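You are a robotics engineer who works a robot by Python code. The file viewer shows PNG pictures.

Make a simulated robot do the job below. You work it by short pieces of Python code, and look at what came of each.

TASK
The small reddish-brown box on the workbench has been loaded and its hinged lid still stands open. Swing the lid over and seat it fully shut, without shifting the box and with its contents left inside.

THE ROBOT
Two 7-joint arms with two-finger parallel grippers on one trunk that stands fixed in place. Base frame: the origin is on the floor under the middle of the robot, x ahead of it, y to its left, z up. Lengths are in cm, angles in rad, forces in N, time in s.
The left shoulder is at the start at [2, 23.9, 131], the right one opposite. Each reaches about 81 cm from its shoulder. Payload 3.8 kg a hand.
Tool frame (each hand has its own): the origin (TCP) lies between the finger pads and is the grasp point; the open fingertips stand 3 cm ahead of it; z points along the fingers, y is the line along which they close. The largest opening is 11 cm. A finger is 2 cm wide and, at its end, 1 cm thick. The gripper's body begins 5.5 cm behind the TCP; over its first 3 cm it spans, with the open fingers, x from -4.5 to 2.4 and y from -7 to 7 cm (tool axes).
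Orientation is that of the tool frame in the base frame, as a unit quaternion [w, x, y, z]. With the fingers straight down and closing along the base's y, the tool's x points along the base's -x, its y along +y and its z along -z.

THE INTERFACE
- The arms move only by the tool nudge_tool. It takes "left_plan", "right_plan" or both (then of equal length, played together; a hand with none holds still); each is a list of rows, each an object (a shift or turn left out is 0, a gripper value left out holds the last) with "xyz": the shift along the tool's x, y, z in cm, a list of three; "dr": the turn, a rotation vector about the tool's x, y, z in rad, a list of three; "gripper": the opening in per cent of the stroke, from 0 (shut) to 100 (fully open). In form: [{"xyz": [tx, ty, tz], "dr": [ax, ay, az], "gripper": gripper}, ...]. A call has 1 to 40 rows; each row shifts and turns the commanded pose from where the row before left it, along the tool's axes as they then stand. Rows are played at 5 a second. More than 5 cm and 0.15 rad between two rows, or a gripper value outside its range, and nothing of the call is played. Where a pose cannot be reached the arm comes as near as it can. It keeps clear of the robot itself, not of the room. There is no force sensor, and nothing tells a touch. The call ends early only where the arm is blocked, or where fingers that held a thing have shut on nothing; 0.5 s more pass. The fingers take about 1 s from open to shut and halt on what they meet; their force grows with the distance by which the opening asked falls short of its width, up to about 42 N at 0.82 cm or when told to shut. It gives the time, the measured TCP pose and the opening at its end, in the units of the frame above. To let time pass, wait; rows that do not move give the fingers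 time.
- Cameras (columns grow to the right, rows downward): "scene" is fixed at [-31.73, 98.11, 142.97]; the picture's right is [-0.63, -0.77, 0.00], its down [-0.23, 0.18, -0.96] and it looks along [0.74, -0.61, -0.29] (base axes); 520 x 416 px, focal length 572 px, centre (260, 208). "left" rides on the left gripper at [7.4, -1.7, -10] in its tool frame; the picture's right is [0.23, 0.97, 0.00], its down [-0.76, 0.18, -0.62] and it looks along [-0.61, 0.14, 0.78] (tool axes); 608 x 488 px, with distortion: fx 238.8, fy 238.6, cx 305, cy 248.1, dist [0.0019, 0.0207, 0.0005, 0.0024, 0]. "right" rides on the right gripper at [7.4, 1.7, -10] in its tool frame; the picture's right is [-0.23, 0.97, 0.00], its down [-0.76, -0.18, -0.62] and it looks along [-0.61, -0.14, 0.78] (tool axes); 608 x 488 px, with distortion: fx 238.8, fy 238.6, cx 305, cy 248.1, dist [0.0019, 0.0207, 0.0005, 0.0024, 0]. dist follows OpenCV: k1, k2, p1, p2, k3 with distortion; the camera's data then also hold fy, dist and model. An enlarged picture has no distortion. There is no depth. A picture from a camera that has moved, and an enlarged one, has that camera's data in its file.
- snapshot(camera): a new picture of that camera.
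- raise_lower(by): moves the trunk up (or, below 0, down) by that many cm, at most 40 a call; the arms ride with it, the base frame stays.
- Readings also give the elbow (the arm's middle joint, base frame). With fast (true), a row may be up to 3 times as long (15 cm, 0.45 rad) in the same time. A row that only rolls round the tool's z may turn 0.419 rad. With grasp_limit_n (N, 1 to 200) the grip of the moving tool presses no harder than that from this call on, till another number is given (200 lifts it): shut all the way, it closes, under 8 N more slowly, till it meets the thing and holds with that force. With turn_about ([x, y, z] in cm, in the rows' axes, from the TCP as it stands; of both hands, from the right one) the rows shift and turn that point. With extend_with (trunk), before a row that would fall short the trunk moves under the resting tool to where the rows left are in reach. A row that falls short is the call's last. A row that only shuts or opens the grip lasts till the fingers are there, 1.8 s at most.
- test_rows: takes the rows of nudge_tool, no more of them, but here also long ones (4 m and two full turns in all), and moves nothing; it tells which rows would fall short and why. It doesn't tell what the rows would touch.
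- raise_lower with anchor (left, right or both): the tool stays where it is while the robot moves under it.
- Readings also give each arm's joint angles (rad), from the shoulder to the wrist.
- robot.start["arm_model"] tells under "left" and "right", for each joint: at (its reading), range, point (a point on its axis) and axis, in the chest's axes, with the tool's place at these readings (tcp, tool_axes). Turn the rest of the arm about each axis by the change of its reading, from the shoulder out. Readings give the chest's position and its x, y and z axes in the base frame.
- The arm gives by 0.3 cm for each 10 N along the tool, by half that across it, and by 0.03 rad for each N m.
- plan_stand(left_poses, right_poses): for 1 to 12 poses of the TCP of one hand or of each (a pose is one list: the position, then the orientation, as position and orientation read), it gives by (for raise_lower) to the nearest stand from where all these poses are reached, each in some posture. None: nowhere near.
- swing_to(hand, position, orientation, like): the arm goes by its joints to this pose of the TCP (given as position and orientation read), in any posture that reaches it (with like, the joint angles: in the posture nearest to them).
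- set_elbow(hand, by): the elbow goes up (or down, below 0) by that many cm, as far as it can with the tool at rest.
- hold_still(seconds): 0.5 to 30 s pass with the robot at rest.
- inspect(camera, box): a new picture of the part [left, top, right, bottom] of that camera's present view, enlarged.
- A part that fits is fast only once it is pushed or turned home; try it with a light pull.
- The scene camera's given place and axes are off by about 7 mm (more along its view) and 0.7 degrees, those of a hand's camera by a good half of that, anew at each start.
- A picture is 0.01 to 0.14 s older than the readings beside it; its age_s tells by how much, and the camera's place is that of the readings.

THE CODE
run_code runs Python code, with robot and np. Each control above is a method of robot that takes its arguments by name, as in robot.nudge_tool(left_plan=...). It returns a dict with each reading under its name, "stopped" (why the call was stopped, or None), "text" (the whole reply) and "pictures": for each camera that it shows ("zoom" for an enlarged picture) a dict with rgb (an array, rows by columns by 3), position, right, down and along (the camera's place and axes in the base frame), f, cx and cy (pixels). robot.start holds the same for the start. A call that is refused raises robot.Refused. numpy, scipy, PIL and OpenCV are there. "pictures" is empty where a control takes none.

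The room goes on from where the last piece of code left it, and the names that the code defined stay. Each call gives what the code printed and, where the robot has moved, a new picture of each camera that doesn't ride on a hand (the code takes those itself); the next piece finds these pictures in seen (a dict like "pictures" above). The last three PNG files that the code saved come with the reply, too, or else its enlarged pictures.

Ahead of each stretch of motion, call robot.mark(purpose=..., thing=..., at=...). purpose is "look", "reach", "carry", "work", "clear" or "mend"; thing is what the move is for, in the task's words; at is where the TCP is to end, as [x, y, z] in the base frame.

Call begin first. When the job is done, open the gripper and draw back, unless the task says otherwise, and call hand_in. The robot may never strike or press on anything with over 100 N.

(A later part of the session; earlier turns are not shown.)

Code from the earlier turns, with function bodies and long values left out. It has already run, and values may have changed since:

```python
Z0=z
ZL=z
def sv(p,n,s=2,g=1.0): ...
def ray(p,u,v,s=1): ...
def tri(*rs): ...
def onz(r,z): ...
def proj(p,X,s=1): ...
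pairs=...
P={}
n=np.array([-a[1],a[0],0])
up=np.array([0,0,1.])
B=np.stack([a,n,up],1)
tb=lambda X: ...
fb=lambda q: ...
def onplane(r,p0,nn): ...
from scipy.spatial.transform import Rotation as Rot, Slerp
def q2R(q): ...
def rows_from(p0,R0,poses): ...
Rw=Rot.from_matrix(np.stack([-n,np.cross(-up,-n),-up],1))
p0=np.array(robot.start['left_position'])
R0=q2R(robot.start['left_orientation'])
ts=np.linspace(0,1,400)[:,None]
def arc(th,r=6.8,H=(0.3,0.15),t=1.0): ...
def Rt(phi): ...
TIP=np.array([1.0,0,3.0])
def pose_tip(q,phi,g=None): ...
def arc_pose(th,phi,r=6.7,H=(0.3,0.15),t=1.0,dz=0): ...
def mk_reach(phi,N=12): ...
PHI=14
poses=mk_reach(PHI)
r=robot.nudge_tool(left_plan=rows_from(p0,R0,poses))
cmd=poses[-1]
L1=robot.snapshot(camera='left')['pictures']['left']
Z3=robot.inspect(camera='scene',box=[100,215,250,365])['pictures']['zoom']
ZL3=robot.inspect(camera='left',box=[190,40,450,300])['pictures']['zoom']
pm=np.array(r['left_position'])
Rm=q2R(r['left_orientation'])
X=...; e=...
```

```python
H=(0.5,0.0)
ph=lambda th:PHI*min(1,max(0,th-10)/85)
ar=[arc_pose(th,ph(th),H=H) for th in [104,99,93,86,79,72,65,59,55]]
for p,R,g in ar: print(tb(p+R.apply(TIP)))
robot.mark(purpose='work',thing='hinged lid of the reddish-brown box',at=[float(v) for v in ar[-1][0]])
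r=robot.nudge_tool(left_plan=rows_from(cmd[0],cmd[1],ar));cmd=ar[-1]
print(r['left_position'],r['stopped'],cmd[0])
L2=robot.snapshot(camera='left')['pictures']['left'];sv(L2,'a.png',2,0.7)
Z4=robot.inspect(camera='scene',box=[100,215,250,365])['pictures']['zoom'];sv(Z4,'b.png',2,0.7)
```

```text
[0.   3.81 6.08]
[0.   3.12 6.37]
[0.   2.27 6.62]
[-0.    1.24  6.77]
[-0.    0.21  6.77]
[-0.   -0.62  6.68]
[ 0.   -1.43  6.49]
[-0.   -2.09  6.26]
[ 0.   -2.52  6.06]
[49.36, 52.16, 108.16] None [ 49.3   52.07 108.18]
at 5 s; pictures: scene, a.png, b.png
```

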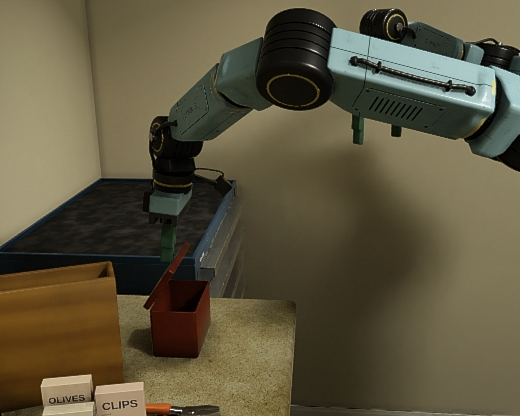

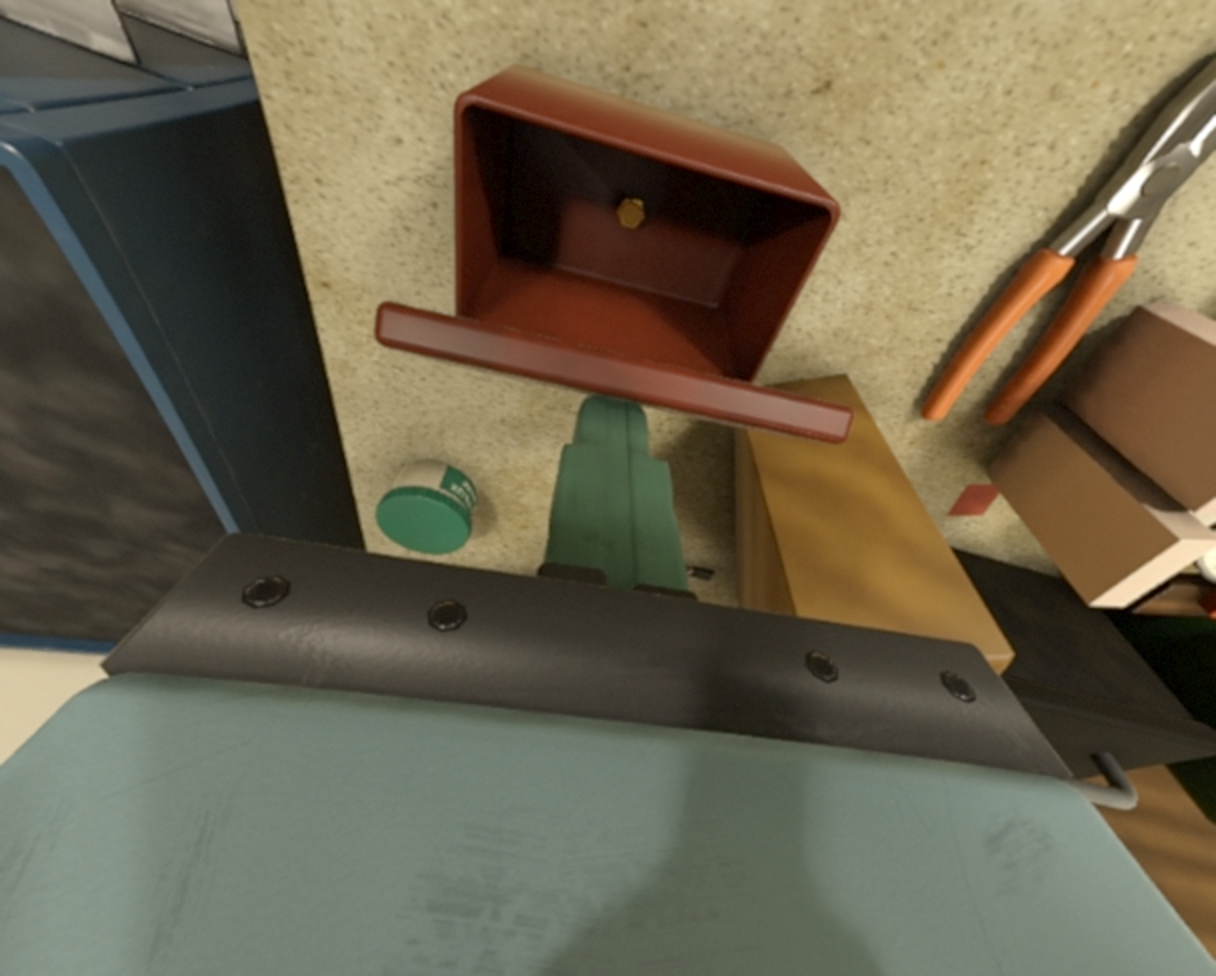

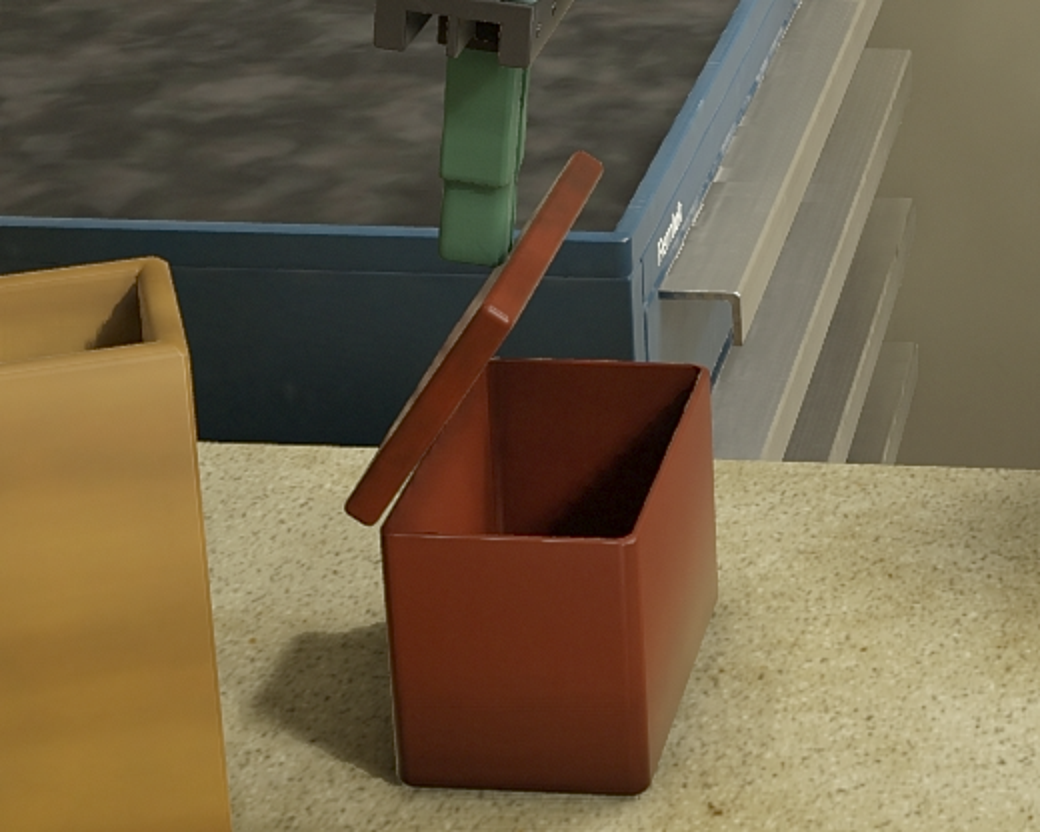

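```python
ar=[arc_pose(th,ph(th),H=H) for th in [50,43,36,29,22,16,10,6,3,1]]
robot.mark(purpose='work',thing='hinged lid of the reddish-brown box',at=[float(v) for v in ar[-1][0]])
r=robot.nudge_tool(left_plan=rows_from(cmd[0],cmd[1],ar));cmd=ar[-1]
print(r['left_position'],r['left_orientation'],r['stopped'],cmd[0],tb(cmd[0]))
ZL5=robot.inspect(camera='left',box=[190,130,440,300])['pictures']['zoom'];sv(ZL5,'a.png',2,0.7)
Z5=robot.inspect(camera='scene',box=[100,215,250,365])['pictures']['zoom'];sv(Z5,'b.png',2,0.7)
Z6=robot.inspect(camera='scene',box=[138,260,224,329])['pictures']['zoom'];sv(Z6,'c.png',2,0.7)
```

```text
[47.03, 49.82, 103.17] [0.002, -0.386, 0.923, 0.002] None [ 47.01  49.75 103.13] [-0.   -5.18  4.12]
at 7 s; pictures: scene, a.png, b.png, c.png
```

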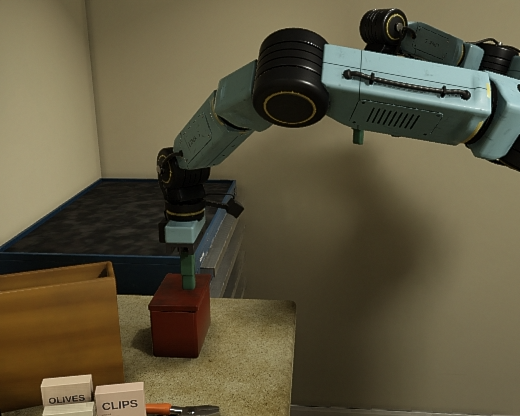

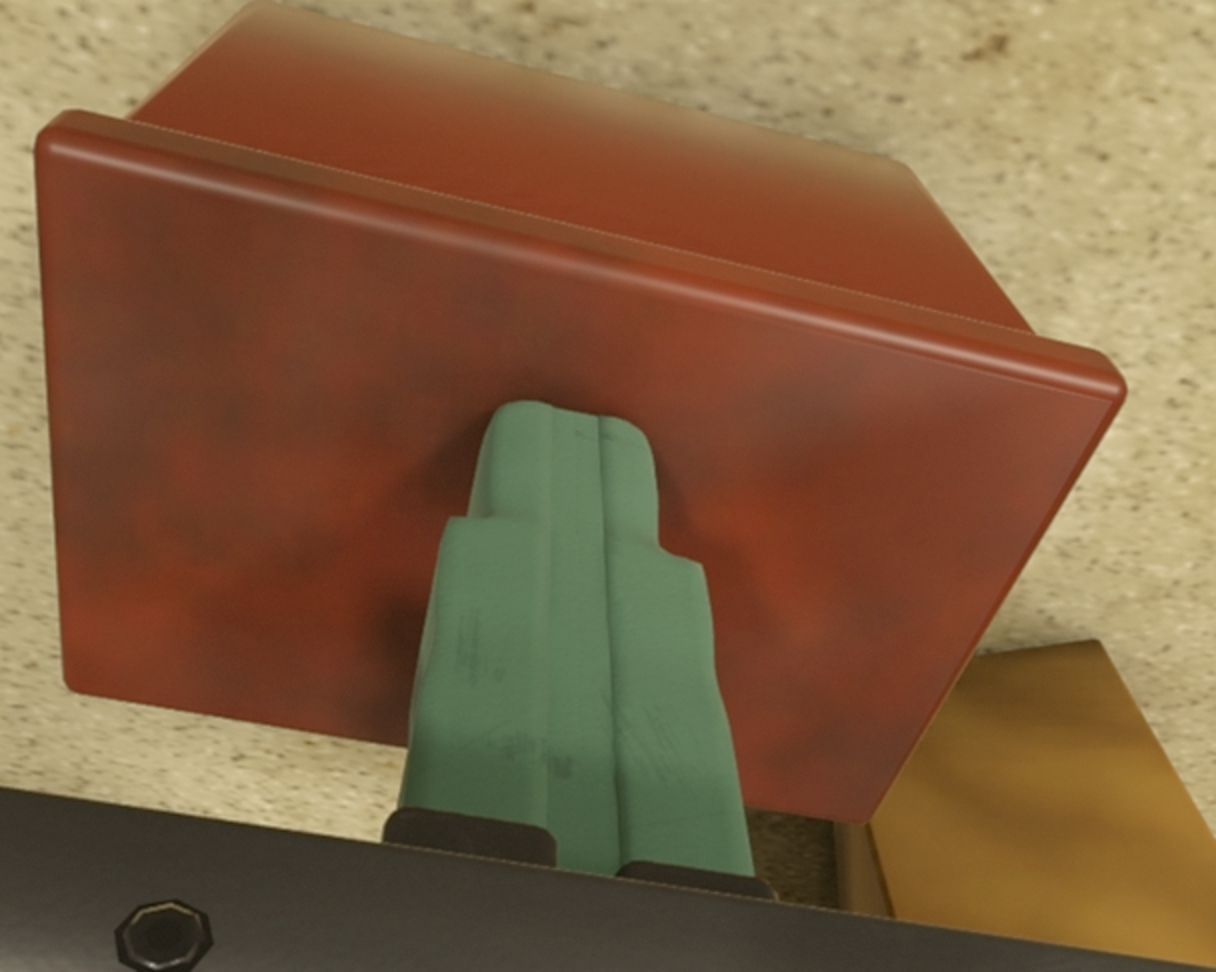

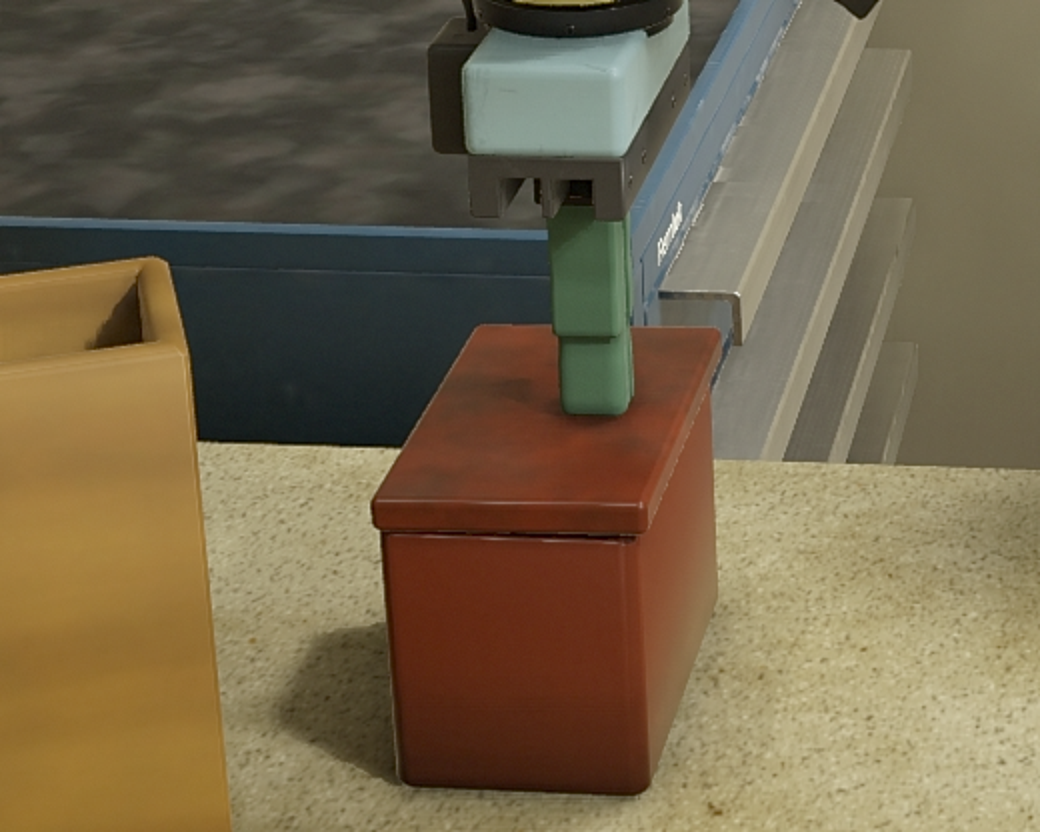

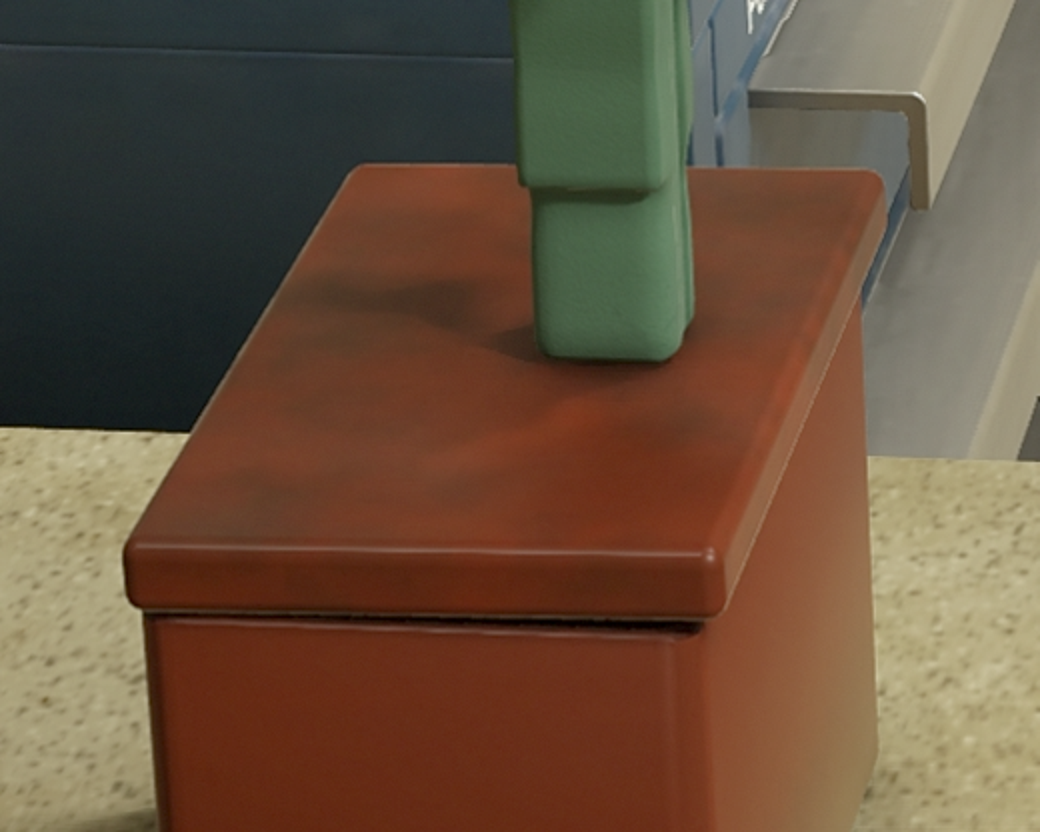

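```python
ar=[(cmd[0]-up*d,Rw,None) for d in [0.2,0.35,0.45]]
robot.mark(purpose='work',thing='hinged lid of the reddish-brown box',at=[float(v) for v in ar[-1][0]])
r=robot.nudge_tool(left_plan=rows_from(cmd[0],cmd[1],ar));cmd=ar[-1]
print(r['left_position'],r['left_orientation'],r['stopped'],cmd[0],tb(cmd[0]))
Z7=robot.inspect(camera='scene',box=[100,215,250,365])['pictures']['zoom'];sv(Z7,'b.png',2,0.7)
Z8=robot.inspect(camera='scene',box=[138,260,224,329])['pictures']['zoom'];sv(Z8,'c.png',2,0.7)
```

```text
[47.12, 49.76, 102.99] [0.001, -0.387, 0.922, 0.0] None [ 47.01  49.75 102.68] [-0.   -5.18  3.67]
at 8 s; pictures: scene, b.png, c.png
```

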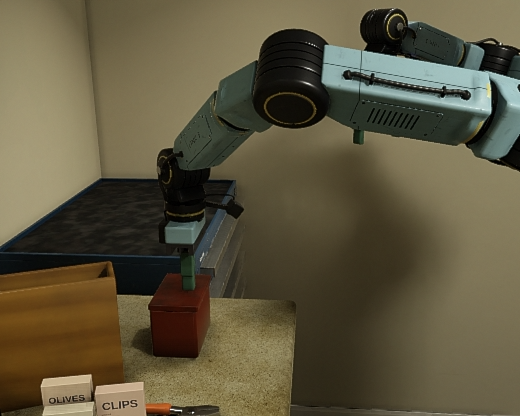

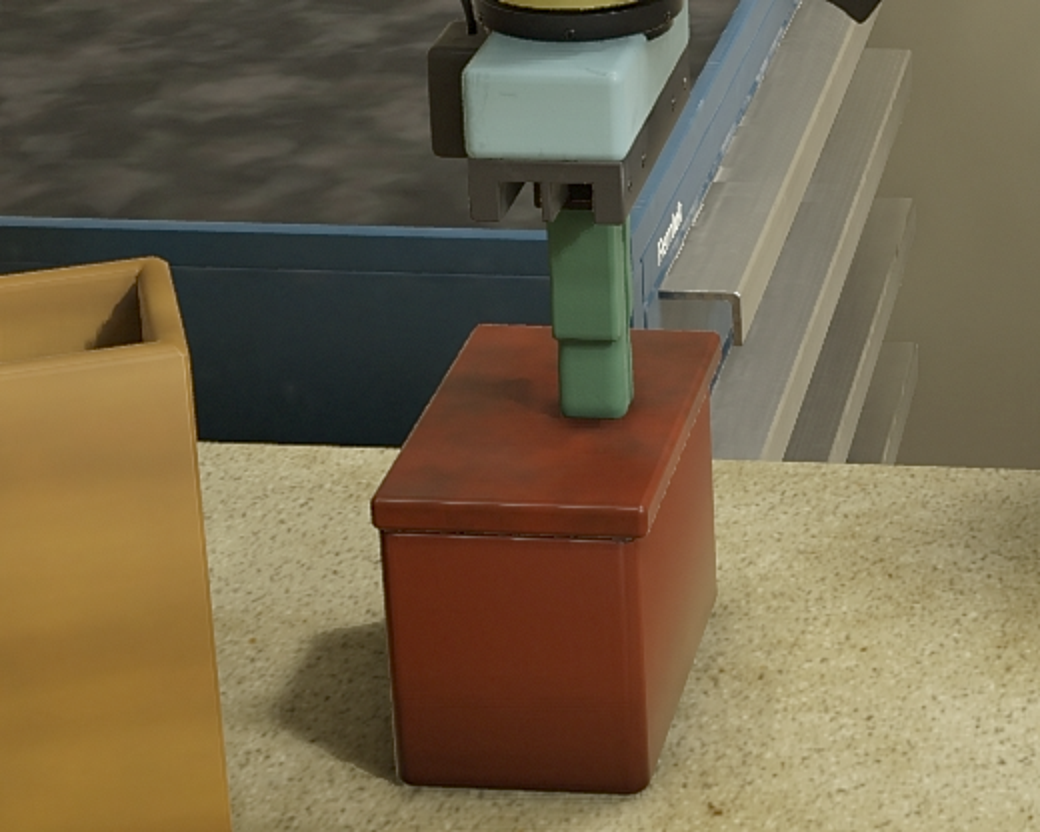

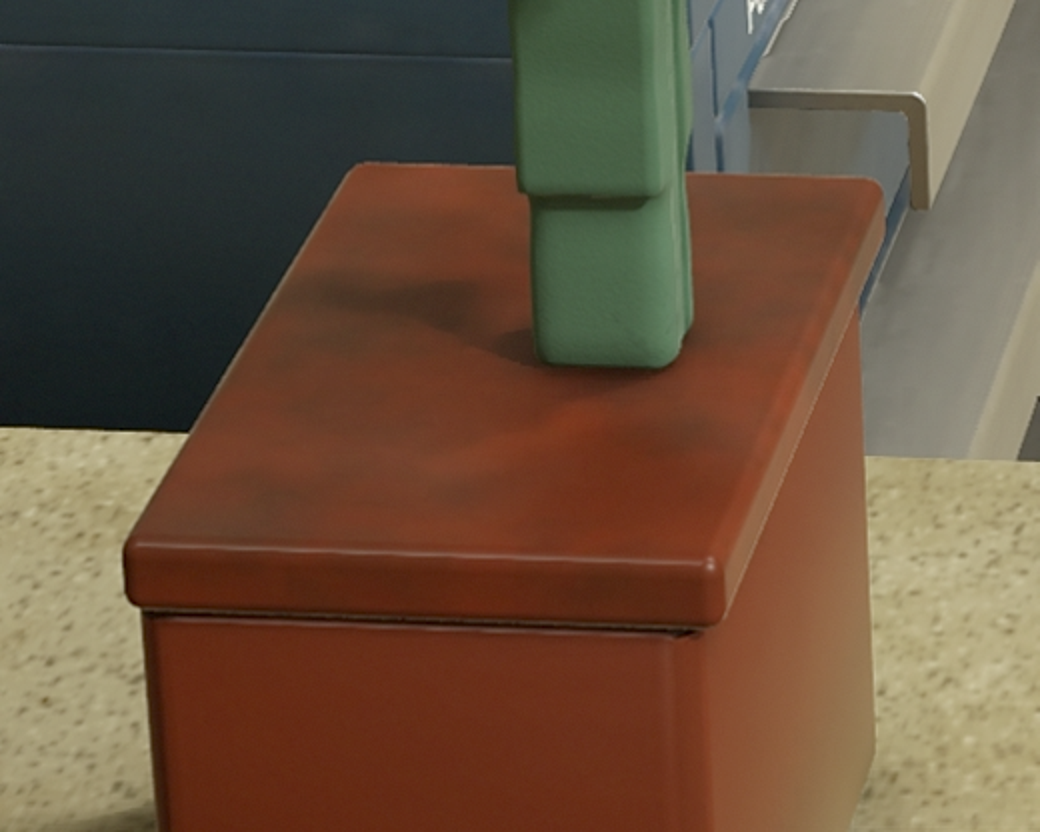

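```python
b=cmd[0]
ar=[(b+up*dz-n*dn,Rw,g) for dz,dn,g in [(0.8,0,0),(2.5,0,0),(5,0.6,25),(8,1.8,50),(10.7,3.3,75),(12.4,4.5,100),(13,5,100)]]
rows=rows_from(cmd[0],cmd[1],ar)
t=robot.test_rows(left_plan=rows)['text'];print(t)
if 'every row' in t:
    robot.mark(purpose='clear',thing='reddish-brown box',at=[float(v) for v in ar[-1][0]])
    r=robot.nudge_tool(left_plan=rows);cmd=ar[-1]
    print(r['left_position'],r['left_gripper_width'],r['stopped'])
    L9=robot.snapshot(camera='left')['pictures']['left'];sv(L9,'a.png',2,0.7)
    Z9=robot.inspect(camera='scene',box=[110,225,250,365])['pictures']['zoom'];sv(Z9,'b.png',2,0.7)
    Z10=robot.inspect(camera='scene',box=[138,260,224,329])['pictures']['zoom'];sv(Z10,'c.png',2,0.7)
```

```text
every row is in reach
[43.53, 46.24, 115.84] 11.0 None
at 10 s; pictures: scene, a.png, b.png, c.png
```

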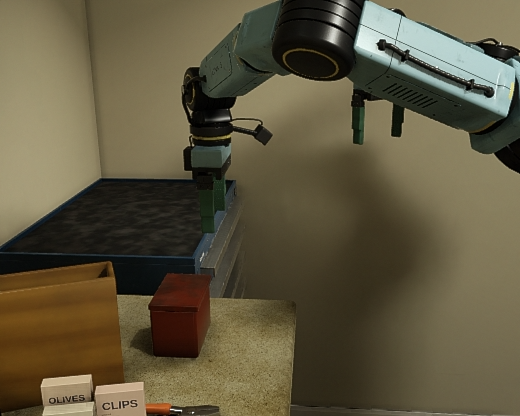

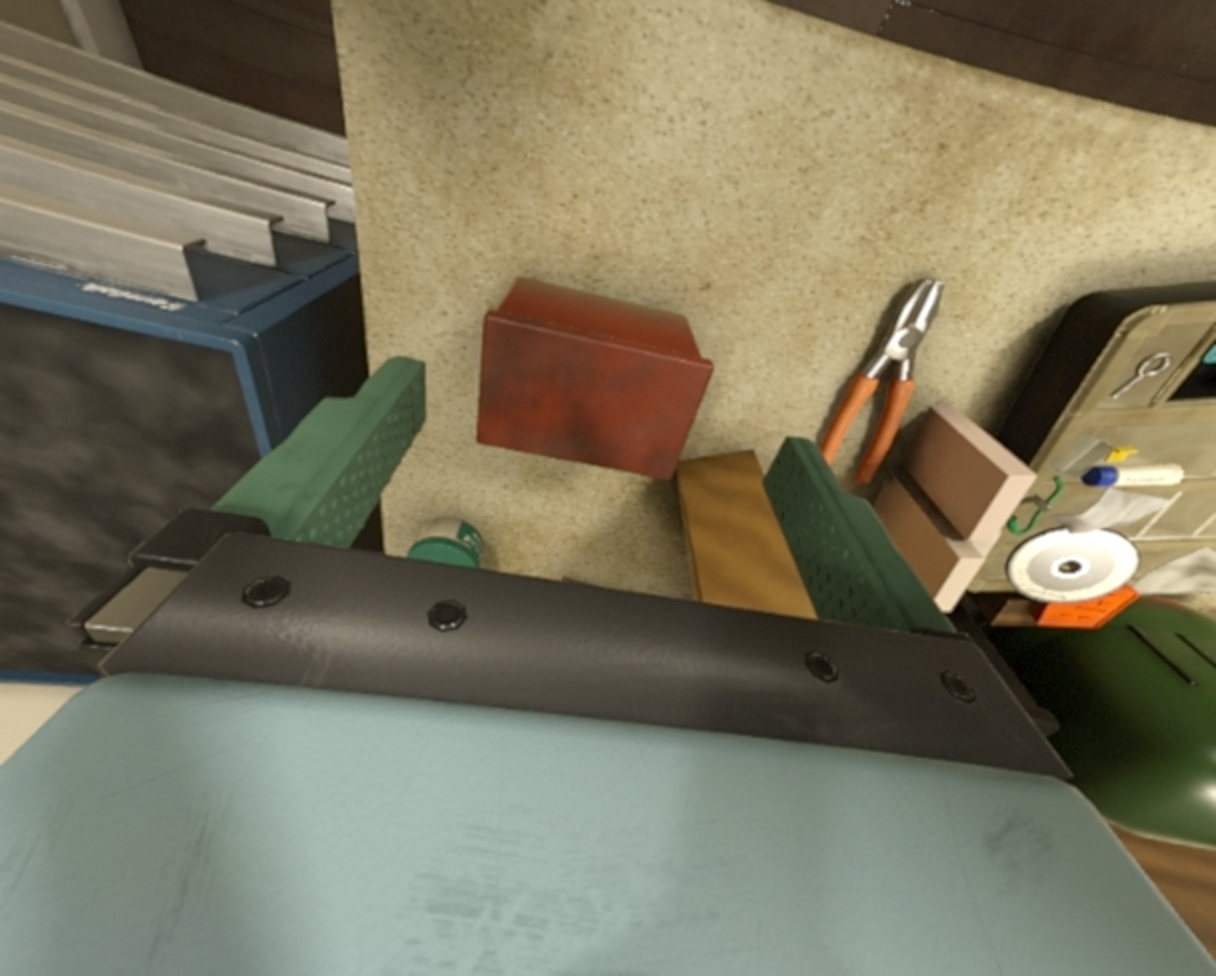

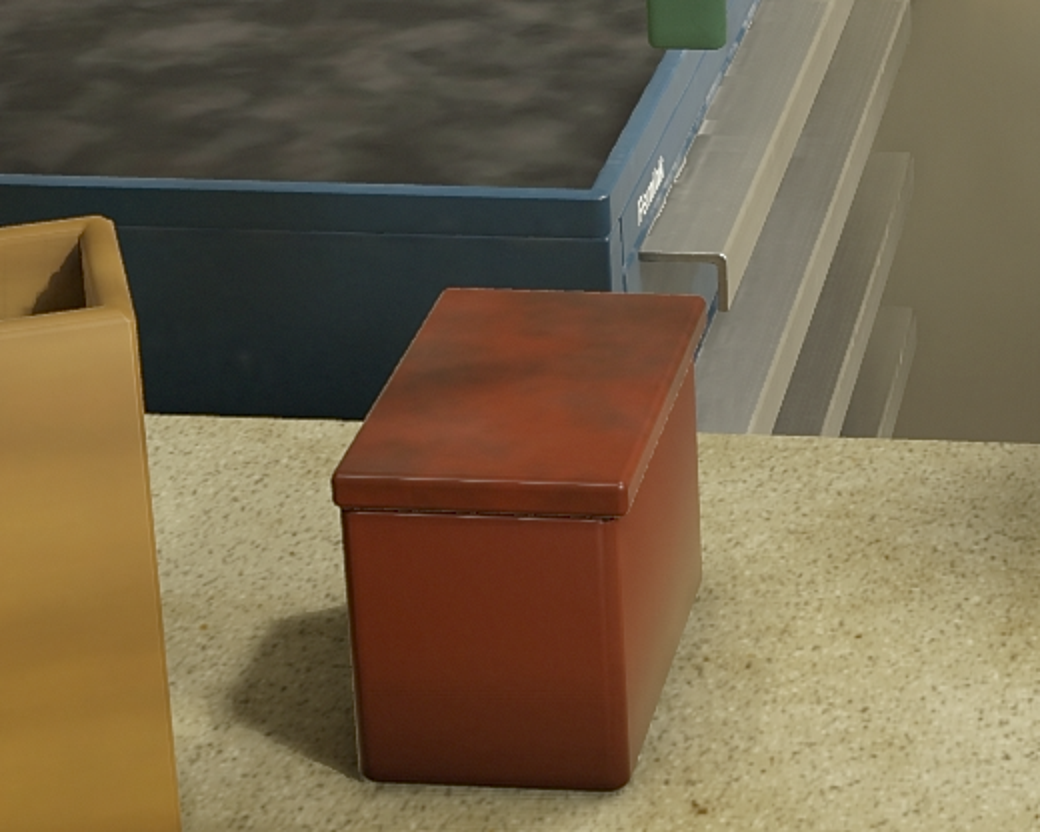

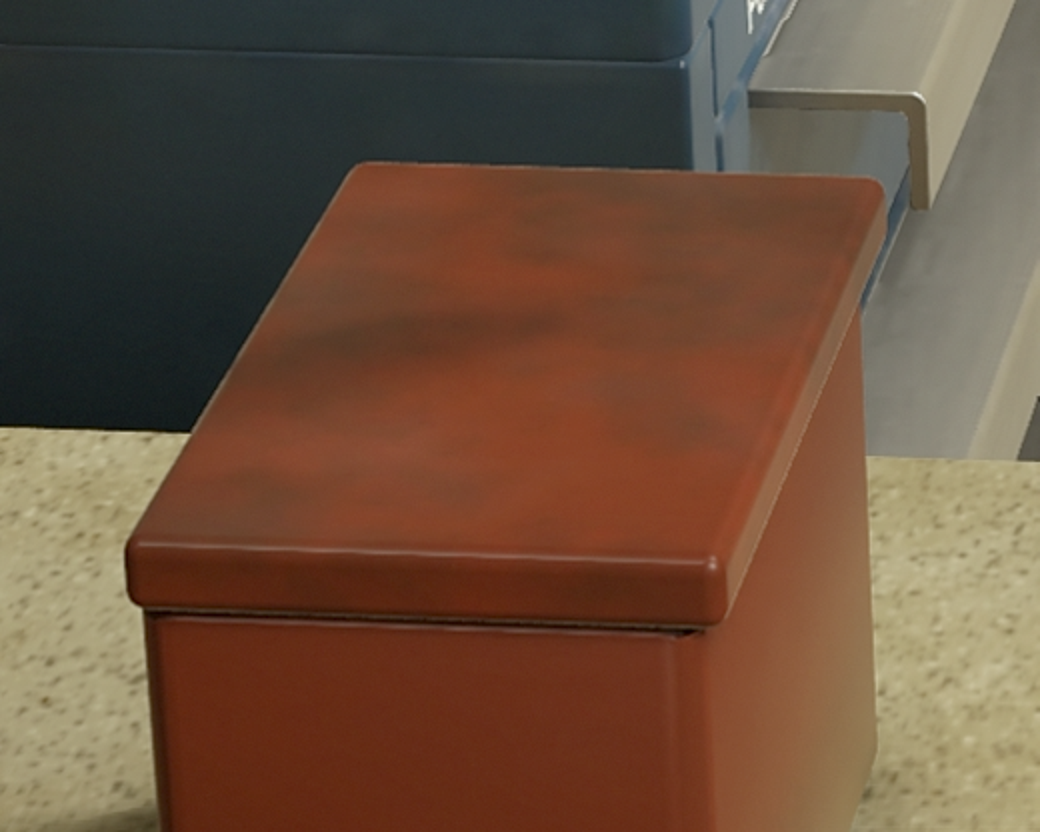

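Request:
hand_in()

```text
Handed in.
```

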